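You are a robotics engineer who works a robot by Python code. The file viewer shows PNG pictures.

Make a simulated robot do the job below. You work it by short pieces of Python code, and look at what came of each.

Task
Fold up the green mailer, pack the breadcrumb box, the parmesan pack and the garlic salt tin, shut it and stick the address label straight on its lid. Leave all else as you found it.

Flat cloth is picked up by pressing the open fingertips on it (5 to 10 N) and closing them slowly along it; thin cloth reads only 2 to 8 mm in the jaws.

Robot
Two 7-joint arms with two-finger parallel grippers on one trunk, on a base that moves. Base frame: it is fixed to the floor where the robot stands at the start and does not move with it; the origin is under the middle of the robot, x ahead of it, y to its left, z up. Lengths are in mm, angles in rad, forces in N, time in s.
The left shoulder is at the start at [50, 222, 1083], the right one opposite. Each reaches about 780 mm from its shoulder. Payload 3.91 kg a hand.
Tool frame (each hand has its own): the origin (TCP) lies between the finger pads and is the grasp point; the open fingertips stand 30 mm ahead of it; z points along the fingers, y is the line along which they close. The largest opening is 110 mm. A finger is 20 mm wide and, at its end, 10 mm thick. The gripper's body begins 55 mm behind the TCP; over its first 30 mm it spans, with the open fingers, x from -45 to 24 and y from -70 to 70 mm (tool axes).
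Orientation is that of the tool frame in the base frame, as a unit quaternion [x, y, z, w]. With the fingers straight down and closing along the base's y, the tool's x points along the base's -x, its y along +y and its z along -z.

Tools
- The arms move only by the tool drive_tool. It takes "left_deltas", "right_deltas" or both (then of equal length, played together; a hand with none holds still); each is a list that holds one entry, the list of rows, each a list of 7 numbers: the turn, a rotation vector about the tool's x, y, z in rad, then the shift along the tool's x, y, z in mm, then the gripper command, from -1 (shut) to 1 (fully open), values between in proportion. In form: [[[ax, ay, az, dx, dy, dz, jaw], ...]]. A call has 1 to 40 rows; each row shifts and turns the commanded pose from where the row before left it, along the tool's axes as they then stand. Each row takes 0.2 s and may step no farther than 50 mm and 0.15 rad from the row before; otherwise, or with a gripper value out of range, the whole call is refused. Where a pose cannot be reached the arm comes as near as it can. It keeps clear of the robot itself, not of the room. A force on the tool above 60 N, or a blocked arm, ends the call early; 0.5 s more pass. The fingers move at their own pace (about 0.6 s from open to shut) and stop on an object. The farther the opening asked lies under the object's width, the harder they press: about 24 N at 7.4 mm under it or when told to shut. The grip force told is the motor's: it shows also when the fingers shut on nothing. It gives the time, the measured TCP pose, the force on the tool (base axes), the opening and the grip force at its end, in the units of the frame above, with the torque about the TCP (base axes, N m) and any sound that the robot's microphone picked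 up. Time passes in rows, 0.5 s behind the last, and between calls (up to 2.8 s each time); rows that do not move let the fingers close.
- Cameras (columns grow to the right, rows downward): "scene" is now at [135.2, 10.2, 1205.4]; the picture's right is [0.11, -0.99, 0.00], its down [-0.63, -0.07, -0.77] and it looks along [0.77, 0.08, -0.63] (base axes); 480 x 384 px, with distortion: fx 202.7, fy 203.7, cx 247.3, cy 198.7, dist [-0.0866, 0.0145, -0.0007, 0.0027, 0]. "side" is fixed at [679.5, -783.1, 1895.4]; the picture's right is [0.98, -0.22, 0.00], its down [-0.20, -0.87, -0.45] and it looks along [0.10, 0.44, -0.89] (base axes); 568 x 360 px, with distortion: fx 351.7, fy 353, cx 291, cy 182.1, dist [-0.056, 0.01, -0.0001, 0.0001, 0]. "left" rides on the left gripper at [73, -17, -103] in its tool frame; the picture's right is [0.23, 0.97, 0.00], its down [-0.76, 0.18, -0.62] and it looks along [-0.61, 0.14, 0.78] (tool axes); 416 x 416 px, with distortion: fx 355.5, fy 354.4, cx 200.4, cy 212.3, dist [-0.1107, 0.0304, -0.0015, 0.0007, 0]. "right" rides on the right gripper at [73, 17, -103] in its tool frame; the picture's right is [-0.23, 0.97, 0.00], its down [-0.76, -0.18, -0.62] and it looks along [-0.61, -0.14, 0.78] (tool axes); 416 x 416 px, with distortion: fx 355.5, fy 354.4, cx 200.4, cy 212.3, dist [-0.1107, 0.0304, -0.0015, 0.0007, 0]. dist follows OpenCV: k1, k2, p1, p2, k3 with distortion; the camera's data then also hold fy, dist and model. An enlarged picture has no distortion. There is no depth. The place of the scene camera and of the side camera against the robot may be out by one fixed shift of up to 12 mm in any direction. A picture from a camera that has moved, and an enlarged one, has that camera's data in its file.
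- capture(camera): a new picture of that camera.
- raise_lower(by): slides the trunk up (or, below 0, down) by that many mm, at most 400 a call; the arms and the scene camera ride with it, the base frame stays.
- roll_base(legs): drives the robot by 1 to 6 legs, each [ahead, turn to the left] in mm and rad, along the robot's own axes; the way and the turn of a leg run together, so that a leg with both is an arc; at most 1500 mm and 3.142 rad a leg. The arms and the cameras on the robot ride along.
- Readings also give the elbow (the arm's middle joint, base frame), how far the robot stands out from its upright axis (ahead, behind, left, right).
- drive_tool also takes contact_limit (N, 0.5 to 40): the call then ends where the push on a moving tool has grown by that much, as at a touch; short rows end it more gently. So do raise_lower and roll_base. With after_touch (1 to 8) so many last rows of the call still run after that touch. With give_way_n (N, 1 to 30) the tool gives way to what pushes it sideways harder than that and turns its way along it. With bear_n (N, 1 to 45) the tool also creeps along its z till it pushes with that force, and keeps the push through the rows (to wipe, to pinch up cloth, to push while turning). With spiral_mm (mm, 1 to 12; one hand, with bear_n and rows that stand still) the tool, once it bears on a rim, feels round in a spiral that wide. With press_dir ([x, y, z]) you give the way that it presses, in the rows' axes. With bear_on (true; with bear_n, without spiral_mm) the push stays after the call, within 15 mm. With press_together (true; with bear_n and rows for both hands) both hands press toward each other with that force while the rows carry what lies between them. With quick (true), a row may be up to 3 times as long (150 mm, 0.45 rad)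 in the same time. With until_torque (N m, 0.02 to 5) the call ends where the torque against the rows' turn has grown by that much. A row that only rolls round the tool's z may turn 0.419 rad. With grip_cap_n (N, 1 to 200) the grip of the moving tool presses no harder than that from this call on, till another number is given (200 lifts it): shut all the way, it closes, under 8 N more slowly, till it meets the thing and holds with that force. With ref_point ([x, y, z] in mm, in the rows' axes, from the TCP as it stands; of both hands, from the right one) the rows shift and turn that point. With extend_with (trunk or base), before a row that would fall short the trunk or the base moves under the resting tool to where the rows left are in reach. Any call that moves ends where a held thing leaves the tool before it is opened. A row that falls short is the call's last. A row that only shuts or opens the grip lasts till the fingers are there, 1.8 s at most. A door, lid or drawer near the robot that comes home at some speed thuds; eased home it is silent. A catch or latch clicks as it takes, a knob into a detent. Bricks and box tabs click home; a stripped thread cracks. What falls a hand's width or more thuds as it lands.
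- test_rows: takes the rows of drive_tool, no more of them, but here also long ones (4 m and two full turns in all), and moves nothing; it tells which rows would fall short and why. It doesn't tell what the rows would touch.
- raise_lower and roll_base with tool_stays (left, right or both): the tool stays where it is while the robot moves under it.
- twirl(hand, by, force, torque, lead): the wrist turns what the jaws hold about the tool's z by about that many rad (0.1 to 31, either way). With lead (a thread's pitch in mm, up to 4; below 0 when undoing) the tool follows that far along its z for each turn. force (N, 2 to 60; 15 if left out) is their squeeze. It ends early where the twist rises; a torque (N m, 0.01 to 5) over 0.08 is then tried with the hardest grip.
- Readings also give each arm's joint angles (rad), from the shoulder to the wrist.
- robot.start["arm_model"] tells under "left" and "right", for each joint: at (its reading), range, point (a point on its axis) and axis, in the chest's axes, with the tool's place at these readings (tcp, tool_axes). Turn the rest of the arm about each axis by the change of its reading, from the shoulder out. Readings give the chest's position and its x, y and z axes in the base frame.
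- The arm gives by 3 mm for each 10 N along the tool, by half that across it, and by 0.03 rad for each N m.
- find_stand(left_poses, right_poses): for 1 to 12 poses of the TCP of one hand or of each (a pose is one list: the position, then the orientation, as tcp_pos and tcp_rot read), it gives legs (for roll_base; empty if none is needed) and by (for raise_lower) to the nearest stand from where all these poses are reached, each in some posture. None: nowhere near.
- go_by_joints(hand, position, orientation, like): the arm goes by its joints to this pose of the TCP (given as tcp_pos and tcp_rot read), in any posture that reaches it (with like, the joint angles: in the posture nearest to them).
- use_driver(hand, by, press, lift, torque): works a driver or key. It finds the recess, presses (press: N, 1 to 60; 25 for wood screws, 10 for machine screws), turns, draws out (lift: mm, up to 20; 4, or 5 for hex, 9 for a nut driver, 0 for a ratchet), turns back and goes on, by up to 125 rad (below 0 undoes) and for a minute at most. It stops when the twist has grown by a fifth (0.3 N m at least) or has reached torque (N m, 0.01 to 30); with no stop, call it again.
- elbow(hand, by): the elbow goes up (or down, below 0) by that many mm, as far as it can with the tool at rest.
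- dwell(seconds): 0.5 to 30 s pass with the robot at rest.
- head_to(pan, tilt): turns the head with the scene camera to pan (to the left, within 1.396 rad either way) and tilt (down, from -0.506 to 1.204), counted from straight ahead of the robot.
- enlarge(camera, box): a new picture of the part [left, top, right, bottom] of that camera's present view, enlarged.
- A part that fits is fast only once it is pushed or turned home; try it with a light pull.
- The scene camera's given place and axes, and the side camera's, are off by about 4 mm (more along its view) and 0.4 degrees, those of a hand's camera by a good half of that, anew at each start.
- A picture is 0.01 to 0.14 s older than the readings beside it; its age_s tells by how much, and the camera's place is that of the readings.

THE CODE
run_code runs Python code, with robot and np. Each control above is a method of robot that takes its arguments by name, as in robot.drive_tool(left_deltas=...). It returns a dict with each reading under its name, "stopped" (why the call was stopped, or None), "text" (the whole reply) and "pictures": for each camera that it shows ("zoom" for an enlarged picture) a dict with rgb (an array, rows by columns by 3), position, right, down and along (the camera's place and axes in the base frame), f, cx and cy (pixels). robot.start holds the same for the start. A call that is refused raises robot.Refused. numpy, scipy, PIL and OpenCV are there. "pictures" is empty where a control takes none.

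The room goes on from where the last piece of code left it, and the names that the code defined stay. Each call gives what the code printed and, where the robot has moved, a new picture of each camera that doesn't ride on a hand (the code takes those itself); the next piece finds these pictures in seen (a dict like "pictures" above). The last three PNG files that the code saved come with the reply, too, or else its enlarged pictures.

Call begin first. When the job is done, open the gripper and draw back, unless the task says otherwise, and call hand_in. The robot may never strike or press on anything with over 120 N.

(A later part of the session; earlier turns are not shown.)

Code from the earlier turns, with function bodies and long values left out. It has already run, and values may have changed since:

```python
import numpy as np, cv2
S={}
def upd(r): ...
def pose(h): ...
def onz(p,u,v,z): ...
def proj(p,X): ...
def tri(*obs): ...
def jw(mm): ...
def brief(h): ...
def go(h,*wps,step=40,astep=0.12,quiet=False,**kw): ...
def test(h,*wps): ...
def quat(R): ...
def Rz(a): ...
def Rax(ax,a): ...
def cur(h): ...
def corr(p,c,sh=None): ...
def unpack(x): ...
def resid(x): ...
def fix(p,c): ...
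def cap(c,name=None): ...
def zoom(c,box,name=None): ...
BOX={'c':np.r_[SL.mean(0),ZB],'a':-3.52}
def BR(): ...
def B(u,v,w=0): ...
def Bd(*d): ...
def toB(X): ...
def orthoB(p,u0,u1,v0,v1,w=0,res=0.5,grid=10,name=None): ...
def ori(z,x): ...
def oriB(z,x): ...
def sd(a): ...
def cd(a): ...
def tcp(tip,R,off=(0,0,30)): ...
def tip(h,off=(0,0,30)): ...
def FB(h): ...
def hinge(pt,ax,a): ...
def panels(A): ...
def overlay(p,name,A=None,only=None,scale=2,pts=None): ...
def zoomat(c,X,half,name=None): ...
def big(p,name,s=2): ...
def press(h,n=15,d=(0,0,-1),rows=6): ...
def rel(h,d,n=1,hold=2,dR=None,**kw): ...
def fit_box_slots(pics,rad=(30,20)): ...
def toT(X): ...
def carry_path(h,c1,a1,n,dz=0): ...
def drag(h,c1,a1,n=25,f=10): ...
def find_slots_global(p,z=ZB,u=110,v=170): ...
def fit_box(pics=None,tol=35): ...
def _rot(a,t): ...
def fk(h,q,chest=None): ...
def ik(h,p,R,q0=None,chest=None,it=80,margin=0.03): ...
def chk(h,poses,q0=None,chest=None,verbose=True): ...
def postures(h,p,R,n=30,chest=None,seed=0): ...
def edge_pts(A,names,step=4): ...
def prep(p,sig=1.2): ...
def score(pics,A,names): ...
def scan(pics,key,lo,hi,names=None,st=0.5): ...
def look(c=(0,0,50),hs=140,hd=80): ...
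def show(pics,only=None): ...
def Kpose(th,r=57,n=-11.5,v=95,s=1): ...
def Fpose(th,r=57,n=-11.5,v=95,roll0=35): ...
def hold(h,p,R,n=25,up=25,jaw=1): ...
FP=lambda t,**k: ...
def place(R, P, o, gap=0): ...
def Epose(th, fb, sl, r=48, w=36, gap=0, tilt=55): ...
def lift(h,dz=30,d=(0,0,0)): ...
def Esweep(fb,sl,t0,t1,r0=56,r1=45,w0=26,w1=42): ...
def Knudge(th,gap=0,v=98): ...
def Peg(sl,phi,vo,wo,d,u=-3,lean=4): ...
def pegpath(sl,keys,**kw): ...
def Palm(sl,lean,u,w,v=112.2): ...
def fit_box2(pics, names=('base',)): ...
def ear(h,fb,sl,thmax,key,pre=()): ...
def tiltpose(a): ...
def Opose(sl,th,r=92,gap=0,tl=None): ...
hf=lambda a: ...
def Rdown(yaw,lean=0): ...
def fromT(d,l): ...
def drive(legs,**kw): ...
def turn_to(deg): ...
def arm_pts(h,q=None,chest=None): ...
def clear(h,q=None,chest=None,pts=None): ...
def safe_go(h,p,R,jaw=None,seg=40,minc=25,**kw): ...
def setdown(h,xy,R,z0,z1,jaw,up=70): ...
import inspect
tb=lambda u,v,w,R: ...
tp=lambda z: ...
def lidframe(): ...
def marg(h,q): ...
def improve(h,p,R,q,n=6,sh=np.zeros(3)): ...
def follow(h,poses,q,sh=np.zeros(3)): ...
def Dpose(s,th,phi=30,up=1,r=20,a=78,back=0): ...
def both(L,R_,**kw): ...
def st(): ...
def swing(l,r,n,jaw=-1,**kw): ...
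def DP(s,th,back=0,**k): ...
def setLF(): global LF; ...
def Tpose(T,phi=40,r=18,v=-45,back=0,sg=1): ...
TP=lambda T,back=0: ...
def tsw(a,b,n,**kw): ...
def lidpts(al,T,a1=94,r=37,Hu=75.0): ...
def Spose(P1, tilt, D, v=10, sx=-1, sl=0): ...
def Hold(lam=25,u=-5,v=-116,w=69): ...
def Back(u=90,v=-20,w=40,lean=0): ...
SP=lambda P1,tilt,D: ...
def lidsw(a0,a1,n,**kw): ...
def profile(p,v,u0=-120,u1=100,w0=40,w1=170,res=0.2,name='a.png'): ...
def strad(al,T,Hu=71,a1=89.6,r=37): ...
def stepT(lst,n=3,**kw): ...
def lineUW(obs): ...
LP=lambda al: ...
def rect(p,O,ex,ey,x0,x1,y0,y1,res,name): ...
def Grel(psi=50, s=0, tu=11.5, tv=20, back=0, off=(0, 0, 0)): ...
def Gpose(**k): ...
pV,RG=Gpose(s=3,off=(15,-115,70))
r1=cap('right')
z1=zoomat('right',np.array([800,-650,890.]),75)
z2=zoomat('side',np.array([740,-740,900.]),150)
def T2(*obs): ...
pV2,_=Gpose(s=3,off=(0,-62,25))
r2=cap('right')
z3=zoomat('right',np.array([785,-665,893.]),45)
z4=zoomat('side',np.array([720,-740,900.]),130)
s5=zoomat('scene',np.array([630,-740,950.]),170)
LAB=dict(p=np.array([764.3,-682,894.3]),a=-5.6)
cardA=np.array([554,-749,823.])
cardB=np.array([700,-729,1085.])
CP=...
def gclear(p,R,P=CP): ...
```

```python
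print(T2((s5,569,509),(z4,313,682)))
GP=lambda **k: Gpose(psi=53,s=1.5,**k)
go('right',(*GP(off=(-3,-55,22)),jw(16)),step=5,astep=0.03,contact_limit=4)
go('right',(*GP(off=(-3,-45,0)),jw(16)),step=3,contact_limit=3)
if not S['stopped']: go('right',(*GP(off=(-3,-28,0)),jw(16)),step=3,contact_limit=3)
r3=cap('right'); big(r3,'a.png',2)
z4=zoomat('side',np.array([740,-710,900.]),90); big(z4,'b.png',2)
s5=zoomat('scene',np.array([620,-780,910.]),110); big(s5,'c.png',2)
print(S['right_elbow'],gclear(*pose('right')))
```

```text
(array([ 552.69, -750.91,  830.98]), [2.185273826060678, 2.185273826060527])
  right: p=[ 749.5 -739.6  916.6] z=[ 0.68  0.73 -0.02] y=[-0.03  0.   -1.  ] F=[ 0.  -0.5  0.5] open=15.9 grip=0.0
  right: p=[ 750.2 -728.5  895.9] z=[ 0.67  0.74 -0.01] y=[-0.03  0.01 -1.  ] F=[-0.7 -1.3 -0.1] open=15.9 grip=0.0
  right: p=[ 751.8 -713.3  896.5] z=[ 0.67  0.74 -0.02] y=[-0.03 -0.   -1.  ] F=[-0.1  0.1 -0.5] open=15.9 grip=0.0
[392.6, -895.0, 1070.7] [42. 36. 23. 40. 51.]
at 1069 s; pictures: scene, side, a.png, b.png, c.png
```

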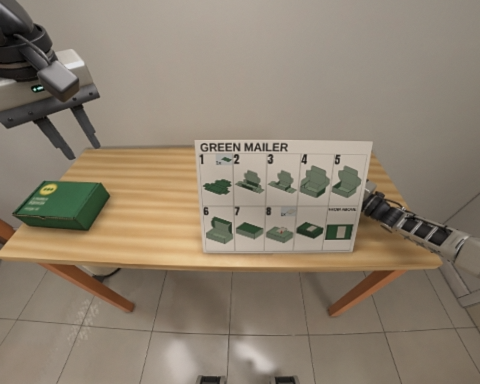

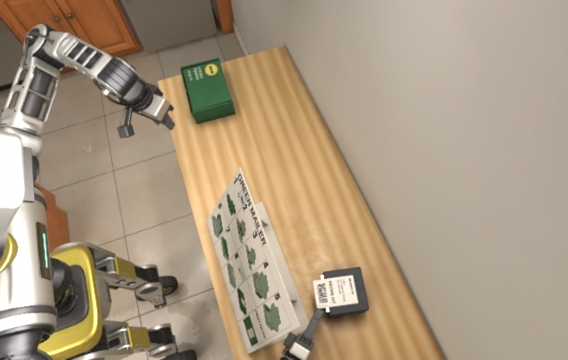

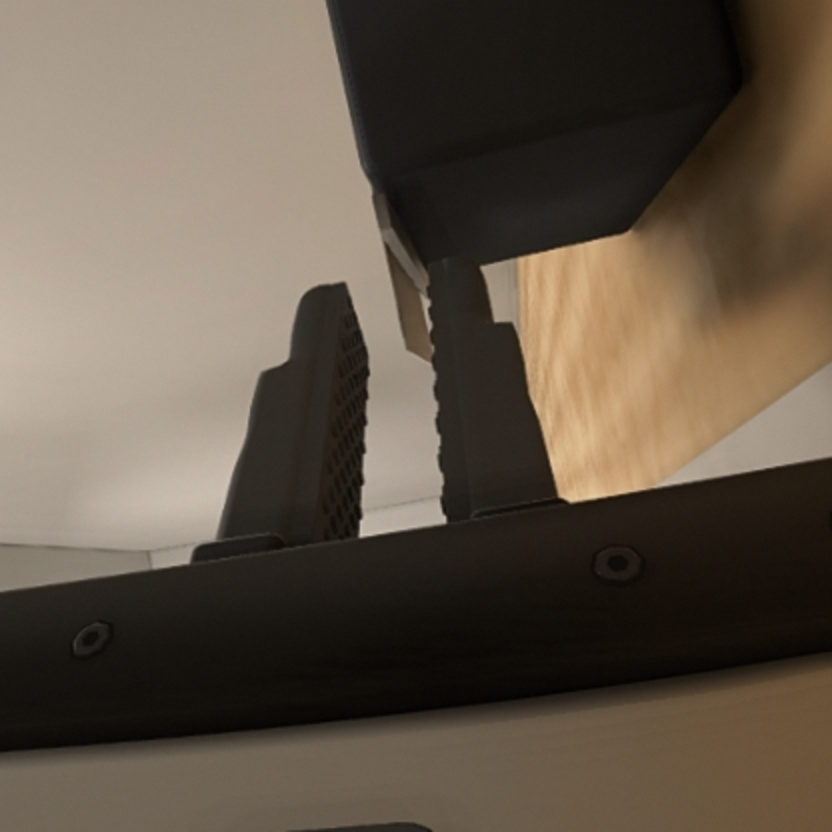

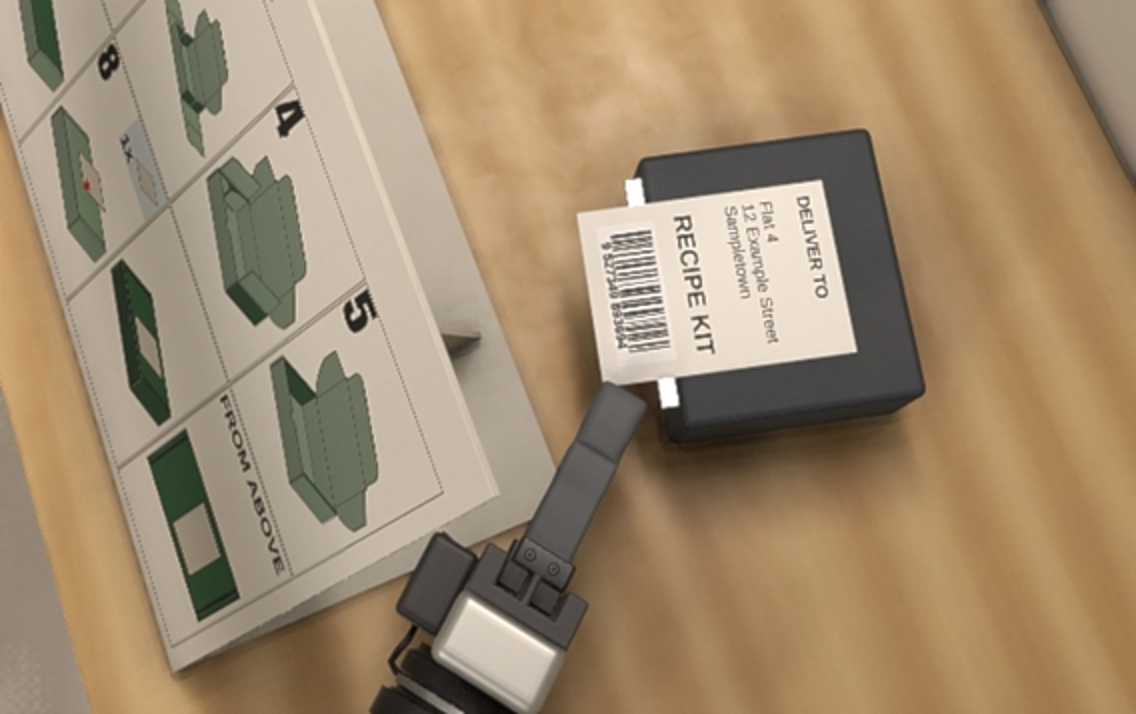

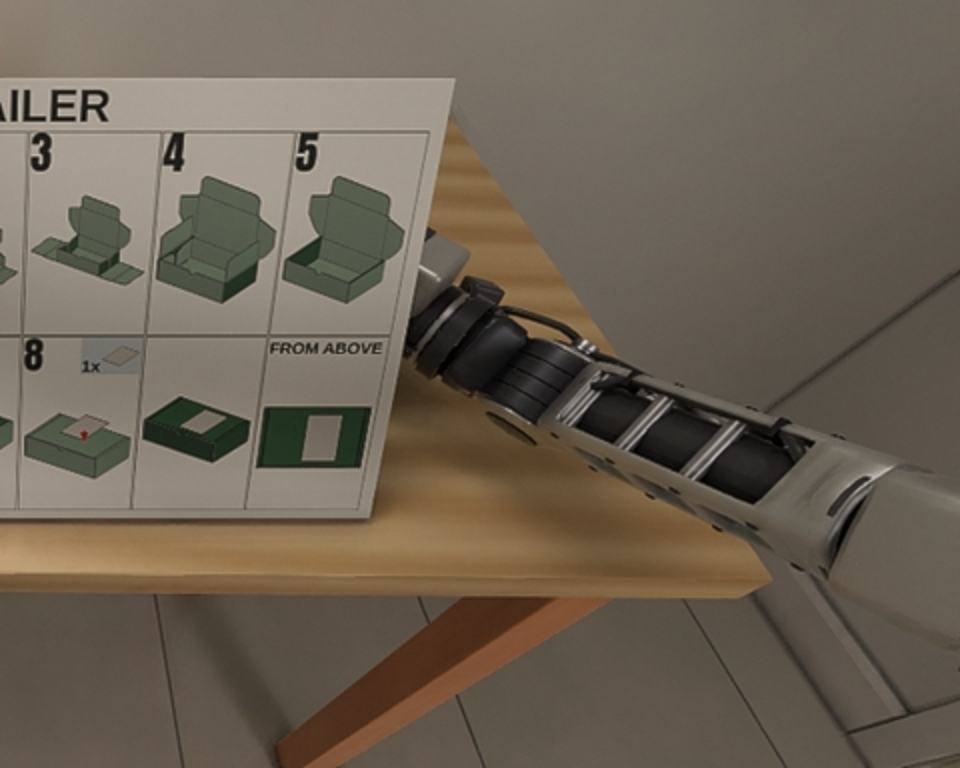

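```python
go('right',(*GP(off=(0.5,0,-0.3)),jw(16)),step=2.5,contact_limit=2.5)
r3=cap('right'); big(r3,'a.png',2)
z4=zoomat('side',np.array([740,-700,900.]),90); big(z4,'b.png',2)
p,R_=pose('right'); print('tip',p+R_[:,2]*30,gclear(p,R_))
z5=zoomat('right',p+R_[:,2]*20,35); big(z5,'c.png',2)
```

```text
right: p=[ 758.2 -684.5  893.4] z=[ 0.68  0.73 -0.02] y=[-0.03 -0.   -1.  ] F=[-0.4 -0.1  0.4] open=15.9 grip=0.2
tip [ 778.57 -662.49  892.8 ] [28. 25. 30. 26. 24.]
at 1072 s; pictures: scene, side, a.png, b.png, c.png
```

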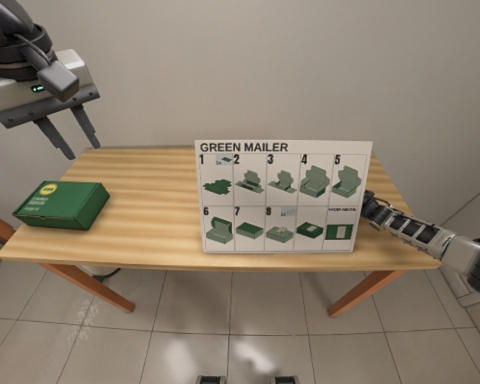

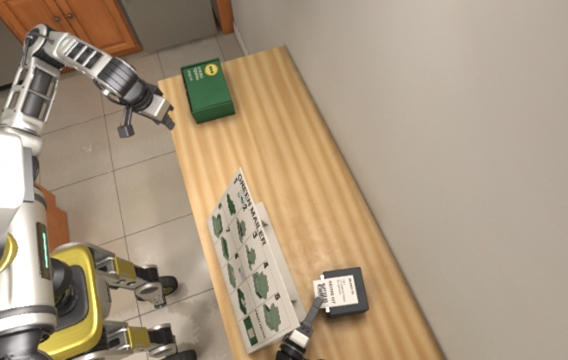

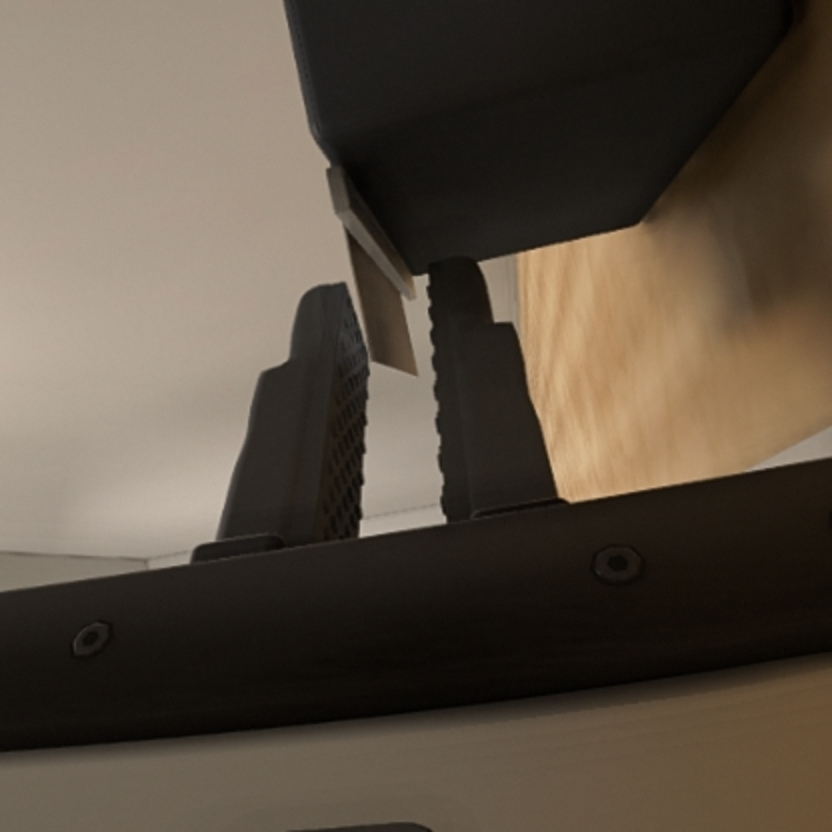

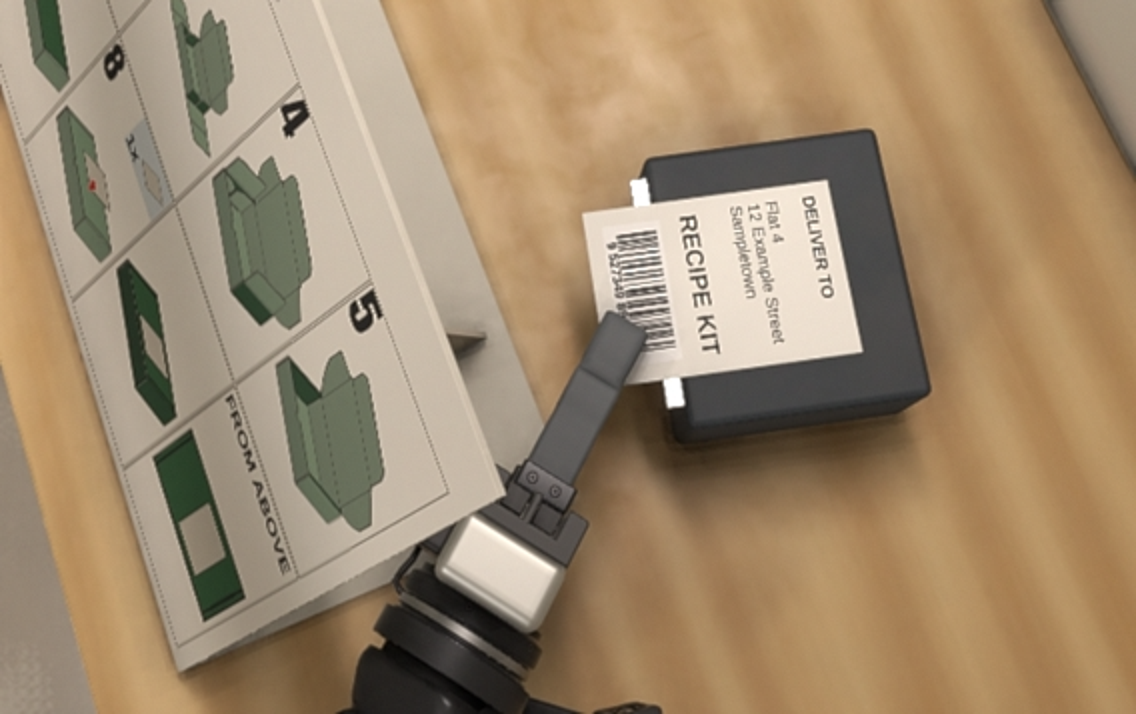

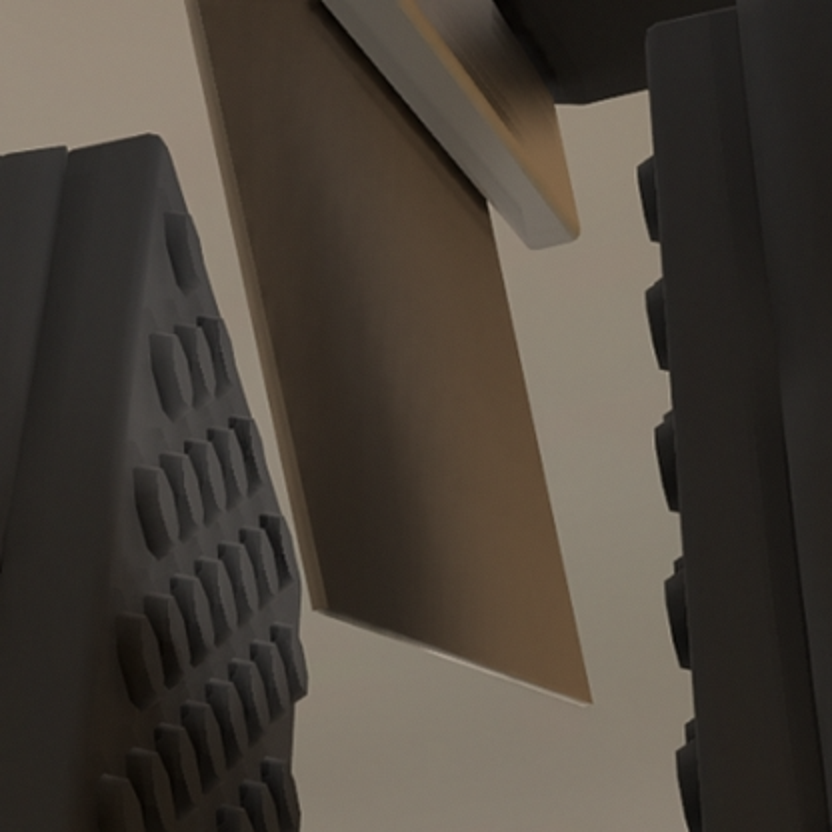

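```python
go('right',(*GP(off=(0.5,0,1.5)),jw(16),3))
p,R_=pose('right'); print('tip',p+R_[:,2]*30)
pc,Rc=GP(off=(0.5,0,1.0))
both(None,[(pc,Rc,jw(j)) for j in (12,8,8,4,4,0,0,0)],grip_cap_n=200)
p,R_=pose('right'); print('tip',p+R_[:,2]*30, S['right_wrist_torque'])
r3=cap('right'); big(r3,'a.png',2)
z4=zoomat('side',np.array([790,-670,900.]),80); big(z4,'b.png',2)
```

```text
right: p=[ 757.1 -686.   895.5] z=[ 0.68  0.73 -0.01] y=[-0.03  0.01 -1.  ] F=[0.  0.3 0.4] open=15.9 grip=0.1
tip [ 777.54 -664.05  895.11]
  right: p=[ 756.9 -686.6  895.2] z=[ 0.67  0.74 -0.01] y=[-0.02  0.01 -1.  ] F=[-0.1 -0.4  2.1] open=0.1 grip=23.3
tip [ 777.08 -664.4   894.92] [-0.01, -0.2, 0.08]
at 1074 s; pictures: scene, side, a.png, b.png
```

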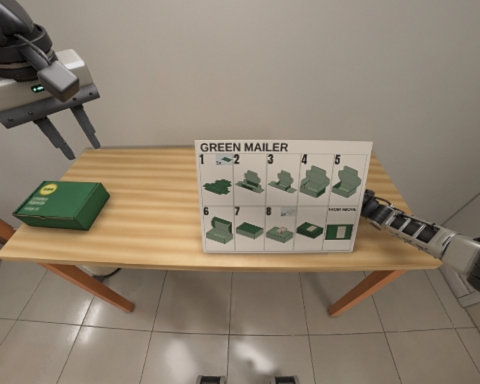

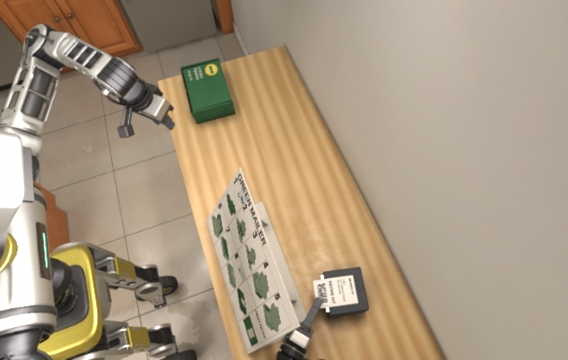

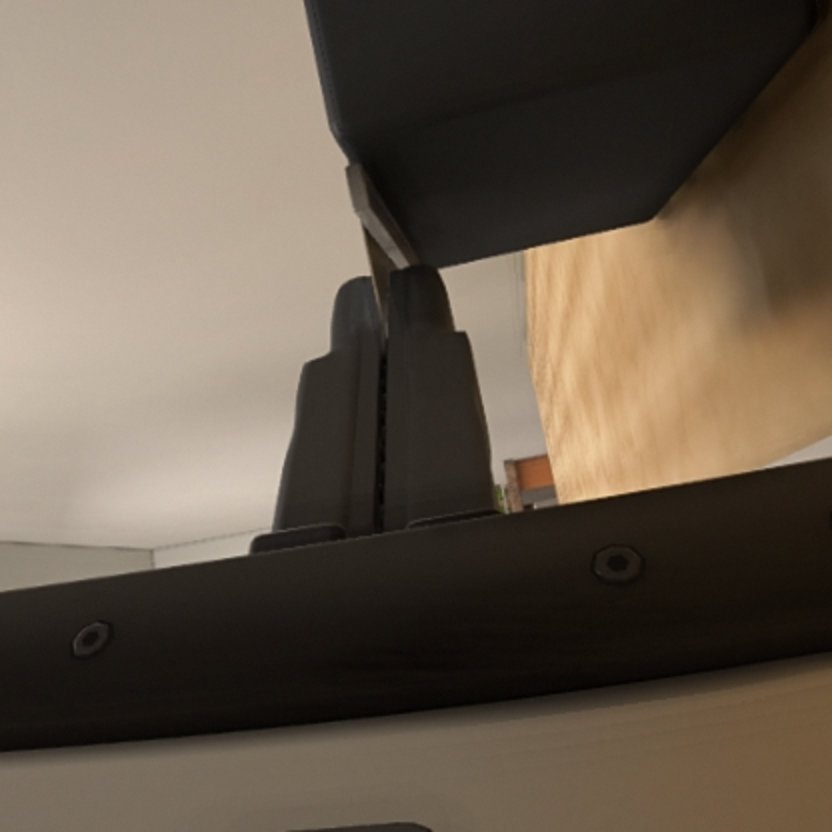

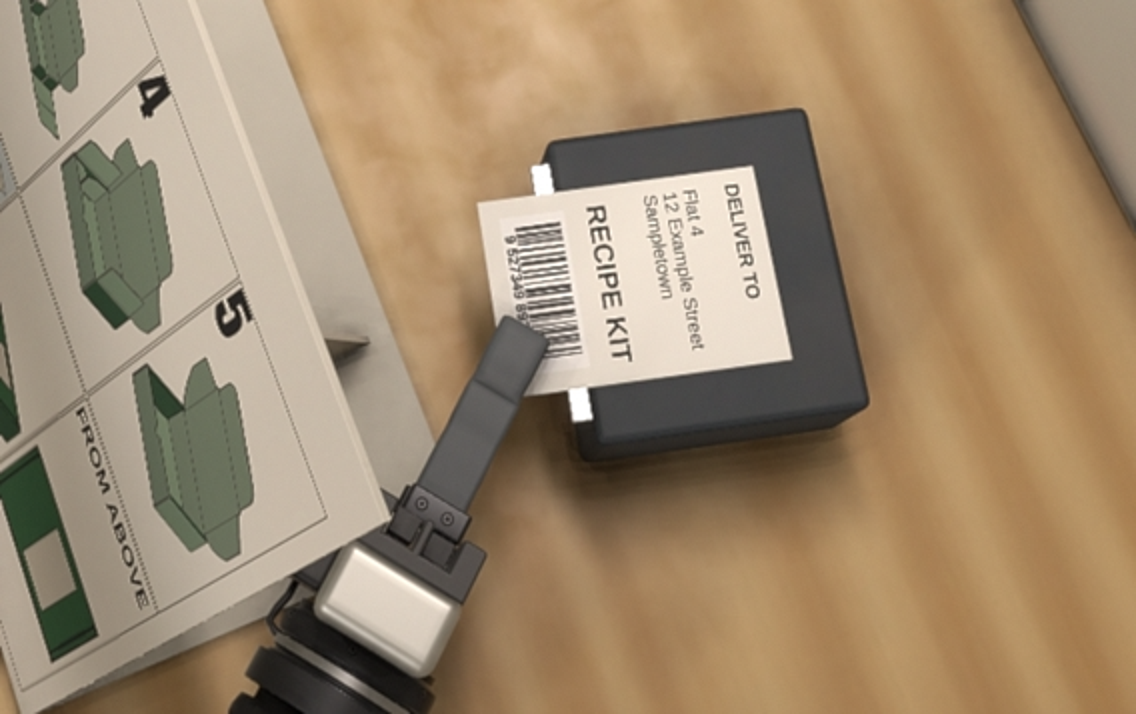

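```python
pg,Rg=pose('right')
go('right',(pc+[0,0,4],Rc,-1),step=0.7,contact_limit=8); print(S['right_wrist_torque'])
r3=cap('right'); big(r3,'a.png',2)
go('right',(pc+[0,-1,10],Rc,-1),step=0.8,contact_limit=8); print(S['right_wrist_torque'])
r3=cap('right'); big(r3,'b.png',2)
z4=zoomat('side',np.array([790,-670,900.]),80); big(z4,'c.png',2)
```

```text
right: p=[ 758.6 -685.2  899.8] z=[ 0.67  0.74 -0.02] y=[-0.02 -0.   -1.  ] F=[ 0.  -0.2  0.3] open=0.1 grip=23.1
[-0.04, 0.0, -0.01]
  right: p=[ 758.9 -685.2  904. ] z=[ 0.68  0.73 -0.01] y=[-0.03  0.01 -1.  ] F=[-0.8 -0.2 -0.2] open=0.1 grip=23.4
[0.01, 0.01, 0.0]
at 1078 s; pictures: scene, side, a.png, b.png, c.png
```

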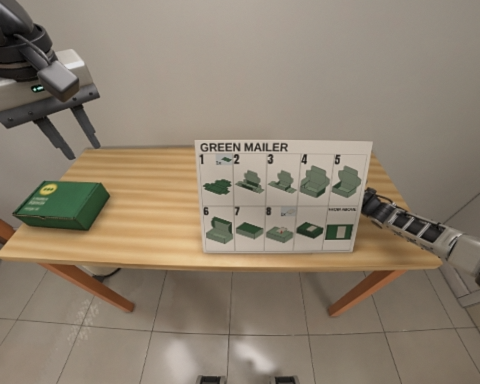

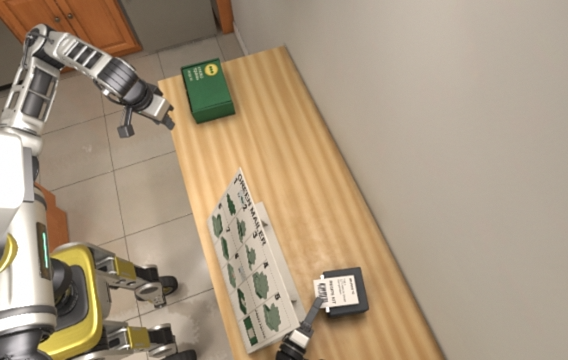

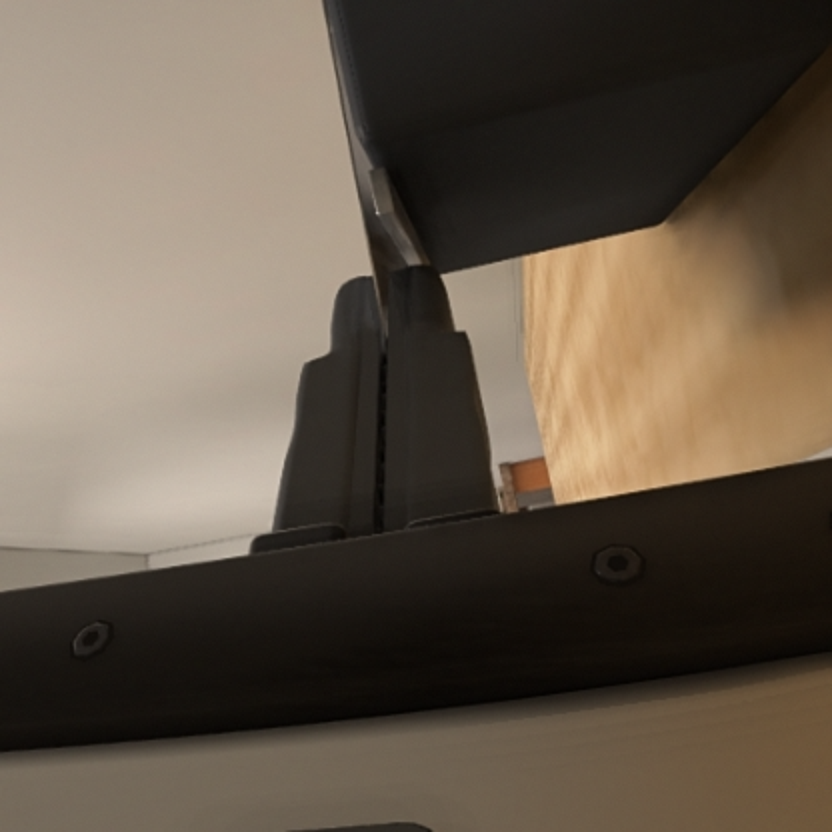

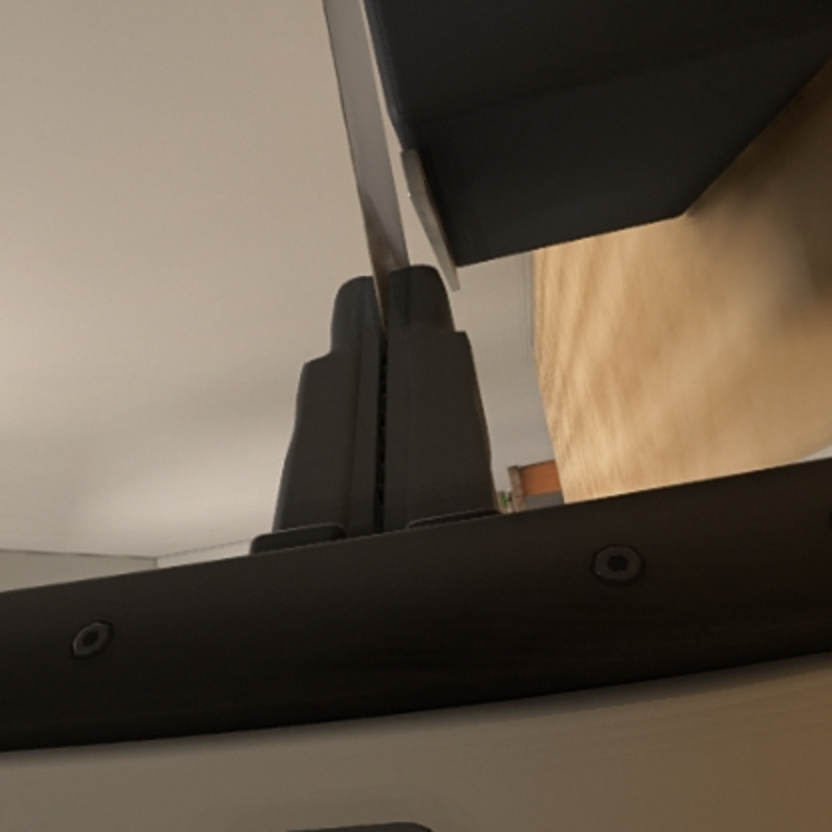

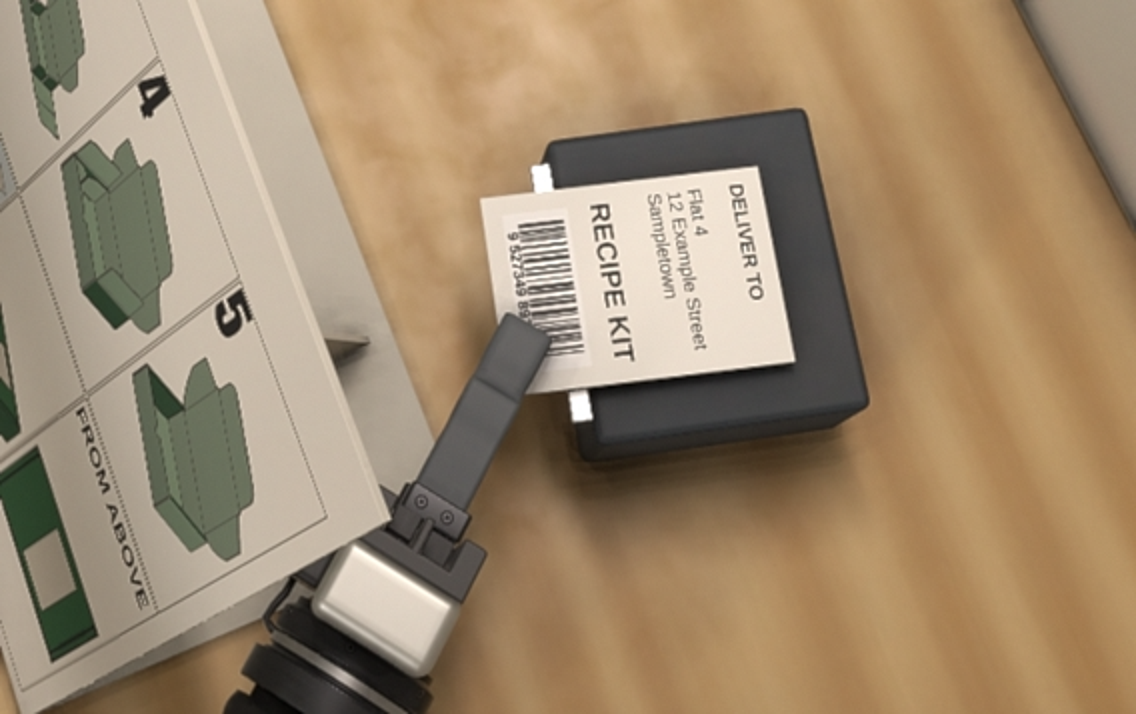

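```python
go('right',(*GP(off=(2,-25,14)),-1),step=5,contact_limit=5,quiet=True)
go('right',(*GP(off=(0,-130,50)),-1),step=12,contact_limit=6)
z4=zoomat('side',np.array([790,-720,930.]),120); big(z4,'a.png',2)
go('right',(*GP(off=(-40,-210,150)),-1),step=20)
pT=np.array([620,-900,1190.])
test('right',(pT,Rc,-1),(np.array([560,-760,1190.]),Rc,-1))
print(S['right_joint angles'])
```

```text
right: p=[ 745.2 -812.9  943.5] z=[ 0.68  0.74 -0.02] y=[-0.03  0.   -1.  ] F=[ 0.7 -0.8 -0.8] open=0.1 grip=23.6
  right: p=[ 697.9 -891.1 1046.4] z=[ 0.67  0.74 -0.01] y=[-0.03  0.   -1.  ] F=[0.2 0.2 0.5] open=0.1 grip=23.3
4 rows: every row is in reach
[0.792, 1.365, -1.276, 1.22, 0.403, 0.939, -0.59]
at 1086 s; pictures: scene, side, a.png
```

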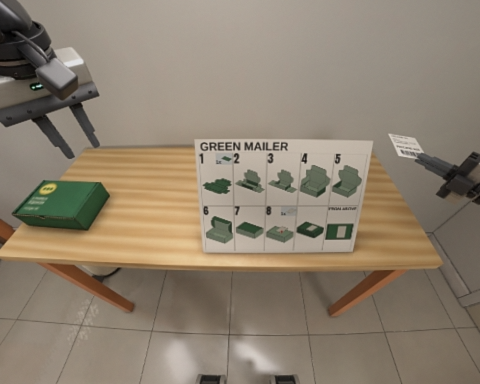

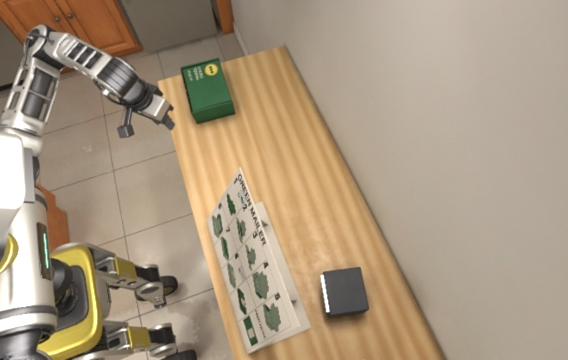

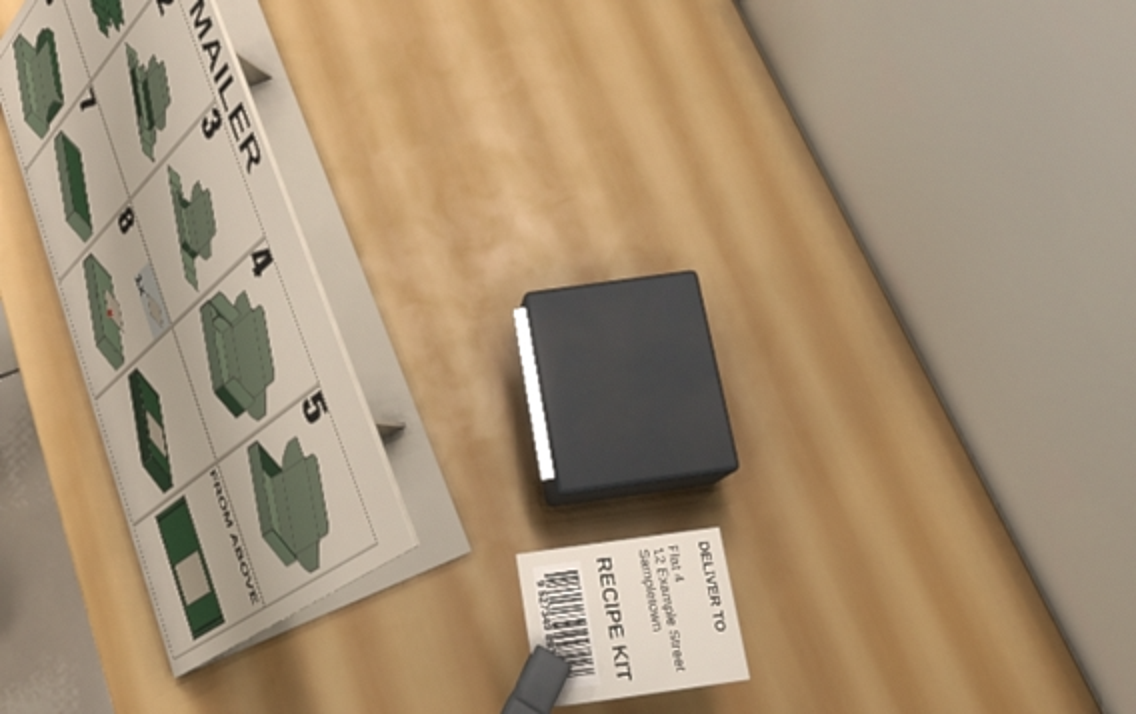

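```python
go('right',(np.array([660,-860,1130.]),Rc,-1),(np.array([630,-780,1185.]),Rc,-1),step=20)
print(S['right_joint angles'],S['right_elbow'],S['stands out'],clear('right'))
# label frame in tool frame (from the pick)
Ql=Rz(LAB['a']); LinT=(Rg.T@(LAB['p']+[0,0,0.2]-pg), Rg.T@Ql); print(LinT)
WL=67.3
def Lpose(s=11,h=0,uc=-1,vc=-22,da=0,back=0):
    # label with its far edge h above the lid, sloping down by s
    Q=Rz(BOX['a']+da)@Rax((0,1,0),s)
    far=B(uc+57,vc,WL+1.2+h)
    o=far-Q@np.array([114,37.5,0])
    R=Q@LinT[1].T; return o-R@LinT[0]-R[:,2]*back,R
def Ppose(u,v,w,lean=20,yaw=0):
    R=Rdown(BOX['a']+yaw,lean); return tcp(B(u,v,w),R),R
x,y,hd=S['robot x, y, heading']; base1=np.array([x,y,0])
for d_,l_ in ((-350,-190),(-390,-190),(-430,-190),(-390,-120),(-390,-260)):
    b=np.r_[fromT(d_,l_)[:2],0]
    for dz in (0,-60):
        sh=base1-b-[0,0,dz]
        o=follow('right',[Lpose(h=60),Lpose(),Lpose(back=50)],np.array([0.8,0.9,-1.3,1.6,0.4,0.7,-0.8]),sh)
        o2=follow('left',[Ppose(50,-22,68),Ppose(-40,-22,68)],np.array([1.8,0.3,-1.6,1.0,-1.5,1.5,-1.8]),sh)
        print(d_,l_,dz,[round(m,2) for m,_ in o],o[1][1].round(1),[round(m,2) for m,_ in o2])
```

```text
right: p=[ 629.  -777.5 1183.5] z=[ 0.68  0.74 -0.02] y=[-0.03  0.   -1.  ] F=[ 1.1 -0.4 -0.3] open=0.1 grip=23.0
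     err [-1.   2.5 -1.5] 0.001
[0.885, 1.712, -1.127, 2.007, 0.546, 0.424, -0.592] [244.6, -1026.4, 1260.4] [486.0, 293.0, 531.0, 577.0] (137, 40)
(array([2.39, 0.57, 8.39]), array([[ 0.8 , -0.6 , -0.02],
       [-0.02,  0.  , -1.  ],
       [ 0.6 ,  0.8 , -0.01]]))
-350 -190 0 [np.float64(0.62), np.float64(0.81), np.float64(0.68)] [ 0.4  0.6 -1.   1.7  0.6  0.1 -1.4] [np.float64(0.51), np.float64(0.67)]
-350 -190 -60 [np.float64(0.47), np.float64(0.62), np.float64(0.49)] [ 0.4  0.7 -1.   1.9  0.2 -0.1 -0.9] [np.float64(0.55), np.float64(0.64)]
-390 -190 0 [np.float64(0.77), np.float64(0.95), np.float64(0.81)] [ 0.6  0.6 -1.2  1.6  0.7  0.1 -1.3] [np.float64(0.4), np.float64(0.63)]
-390 -190 -60 [np.float64(0.62), np.float64(0.77), np.float64(0.62)] [ 0.6  0.7 -1.1  1.7  0.5 -0.  -1.1] [np.float64(0.45), np.float64(0.65)]
-430 -190 0 [np.float64(0.93), np.float64(0.98), np.float64(0.95)] [ 0.7  0.6 -1.3  1.4  0.7  0.2 -1.2] [np.float64(0.09), np.float64(-0.75)]
-430 -190 -60 [np.float64(0.78), np.float64(0.93), np.float64(0.77)] [ 0.7  0.6 -1.2  1.6  0.6  0.  -1. ] [np.float64(0.27), np.float64(0.59)]
-390 -120 0 [np.float64(0.76), np.float64(0.94), np.float64(0.83)] [ 0.6  0.8 -1.3  1.6  0.6  0.3 -1.1] [np.float64(0.08), np.float64(0.4)]
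-390 -120 -60 [np.float64(0.61), np.float64(0.76), np.float64(0.65)] [ 0.6  0.9 -1.2  1.8  0.5  0.1 -1. ] [np.float64(0.17), np.float64(0.42)]
-390 -260 0 [np.float64(0.83), np.float64(0.8), np.float64(0.84)] [ 0.5  0.4 -1.   1.5  0.5  0.  -1.3] [np.float64(0.63), np.float64(0.76)]
-390 -260 -60 [np.float64(0.69), np.float64(0.83), np.float64(0.66)] [ 0.5  0.5 -1.   1.7  0.3 -0.2 -1. ] [np.float64(0.67), np.float64(0.75)]
at 1089 s; pictures: scene, side
```

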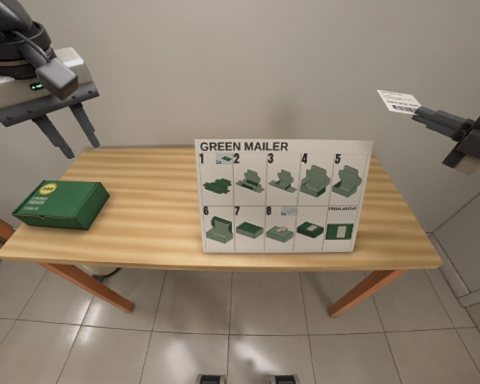

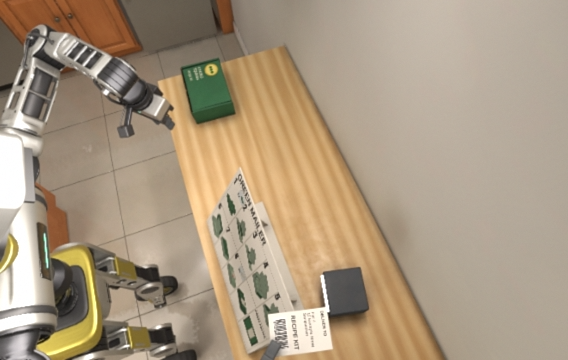

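```python
go('right',(np.array([640,-720,1210.]),Rc,-1),step=15)
print(S['right_joint angles'],S['right_elbow'],S['stands out'],clear('right'))
x,y,hd=S['robot x, y, heading']; tgt=fromT(-345,-130)[:2]; dv=tgt-[x,y]; ang=np.degrees(np.arctan2(dv[1],dv[0])); print(tgt,ang,np.linalg.norm(dv))
turn_to(ang)
robot.head_to(pan=0.6,tilt=0.45); upd(robot.dwell(seconds=0.5))
brief('right'); print(S['left_elbow'],S['stands out'])
s_=cap('scene'); big(s_,'a.png',2)
```

```text
right: p=[ 640.1 -720.3 1208.9] z=[ 0.67  0.74 -0.01] y=[-0.03  0.   -1.  ] F=[-0.1 -0.9  0.6] open=0.1 grip=23.4
[0.888, 1.585, -0.984, 2.091, 0.37, 0.178, -0.396] [270.3, -1024.1, 1238.3] [505.0, 293.0, 531.0, 580.0] (113, 40)
[ 36.76 125.19] 97.77801945024153 651.277864904165
base 126.4 -520.1 97.8 T [-347.17 -781.48] None []
  right: p=[ 339.5  -10.9 1208.4] z=[-0.72  0.69 -0.02] y=[-0.   -0.03 -1.  ] F=[-0.3  0.2 -0.3] open=0.1 grip=22.8
[-363.7, -385.4, 1313.6] [505.0, 293.0, 531.0, 580.0]
at 1096 s; pictures: scene, side, a.png
```

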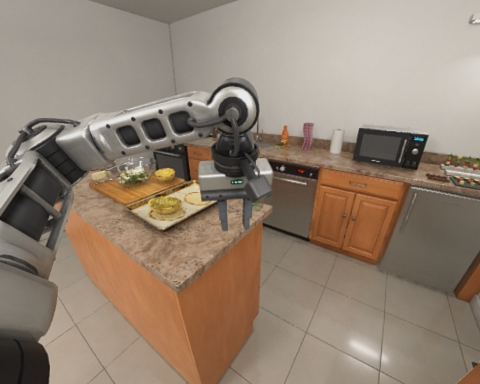

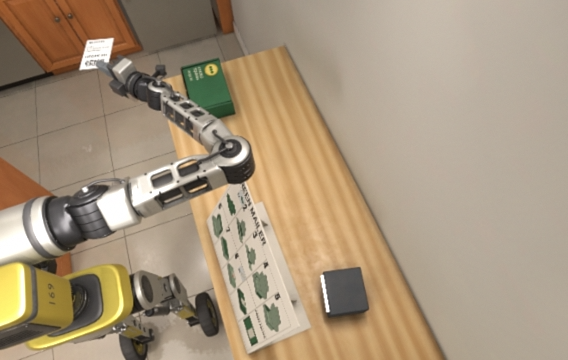

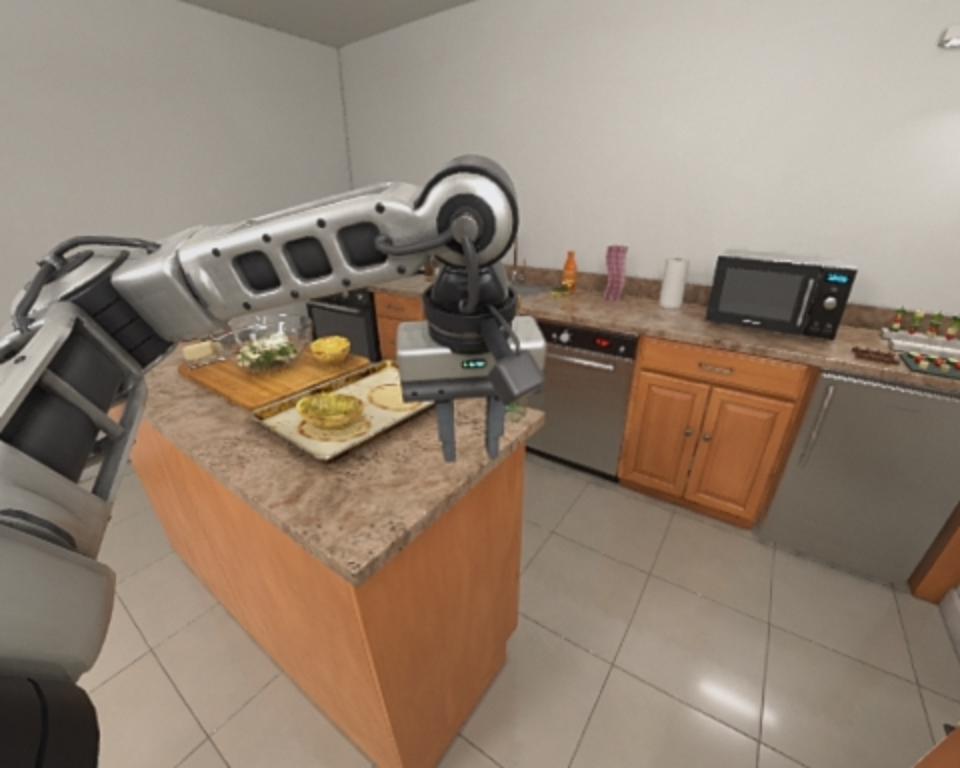

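```python
robot.head_to(pan=0,tilt=0.85)
drive([[640,0]])
turn_to(0)
brief('right'); brief('left'); print(S['chest position'],S['right_joint angles'],S['left_joint angles'])
x,y,hd=S['robot x, y, heading']
pA,RA=Lpose(s=9.5,h=70)
test('right',(pA+[0,0,60],RA,-1),(pA,RA,-1),(*Lpose(s=9.5),-1))
```

```text
base 40.6 119.6 97.9 T [-341.98 -136.07] None []
base 37.0 121.0 -0.5 T [-345.35 -134.18] None []
  right: p=[ 511.6 -162.5 1209.2] z=[ 0.79  0.62 -0.01] y=[-0.02  0.01 -1.  ] F=[-0.3 -0.4  0.1] open=0.1 grip=24.0
  left: p=[ 430.   380.7 1191. ] z=[ 0.15  0.14 -0.98] y=[-0.68  0.73 -0.  ] F=[ 0.6  0.1 -0.2] open=29.7 grip=0.1
[40.6, 120.7, 1236.5] [0.887, 1.585, -0.983, 2.091, 0.375, 0.178, -0.403] [2.049, 1.04, -1.634, 2.046, -1.405, 1.808, -1.391]
5 rows: every row is in reach
at 1106 s; pictures: scene, side
```

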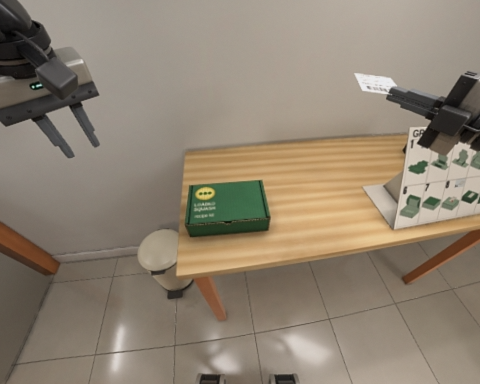

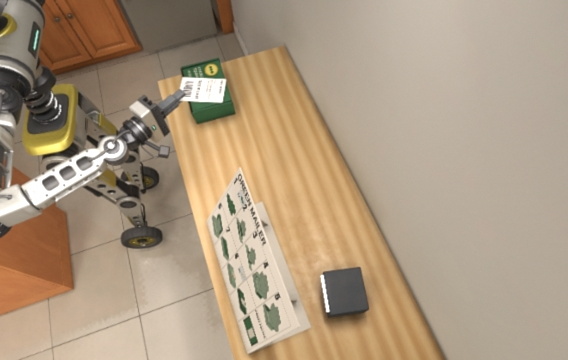

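```python
Rcam=oriB((0,-0.57,-0.82),(0,-0.82,0.57))
pC=tcp(B(12,25,190),Rcam)
test('left',(pC+Bd(-40,90,60),Rcam,1),(pC,Rcam,1))
go('left',(pC+Bd(-40,90,60),Rcam,1),(pC,Rcam,1),step=30,astep=0.1)
l=cap('left'); big(l,'a.png',2)
orthoB(l,-100,100,-130,130,w=67.3,res=0.25,grid=10,name='b.png')
```

```text
4 rows: every row is in reach
  left: p=[ 565.   216.5 1037.9] z=[ 0.05 -0.56 -0.82] y=[-1.   -0.09  0.  ] F=[0.7 0.3 0.5] open=109.9 grip=0.0
at 1110 s; pictures: scene, side, a.png, b.png
```

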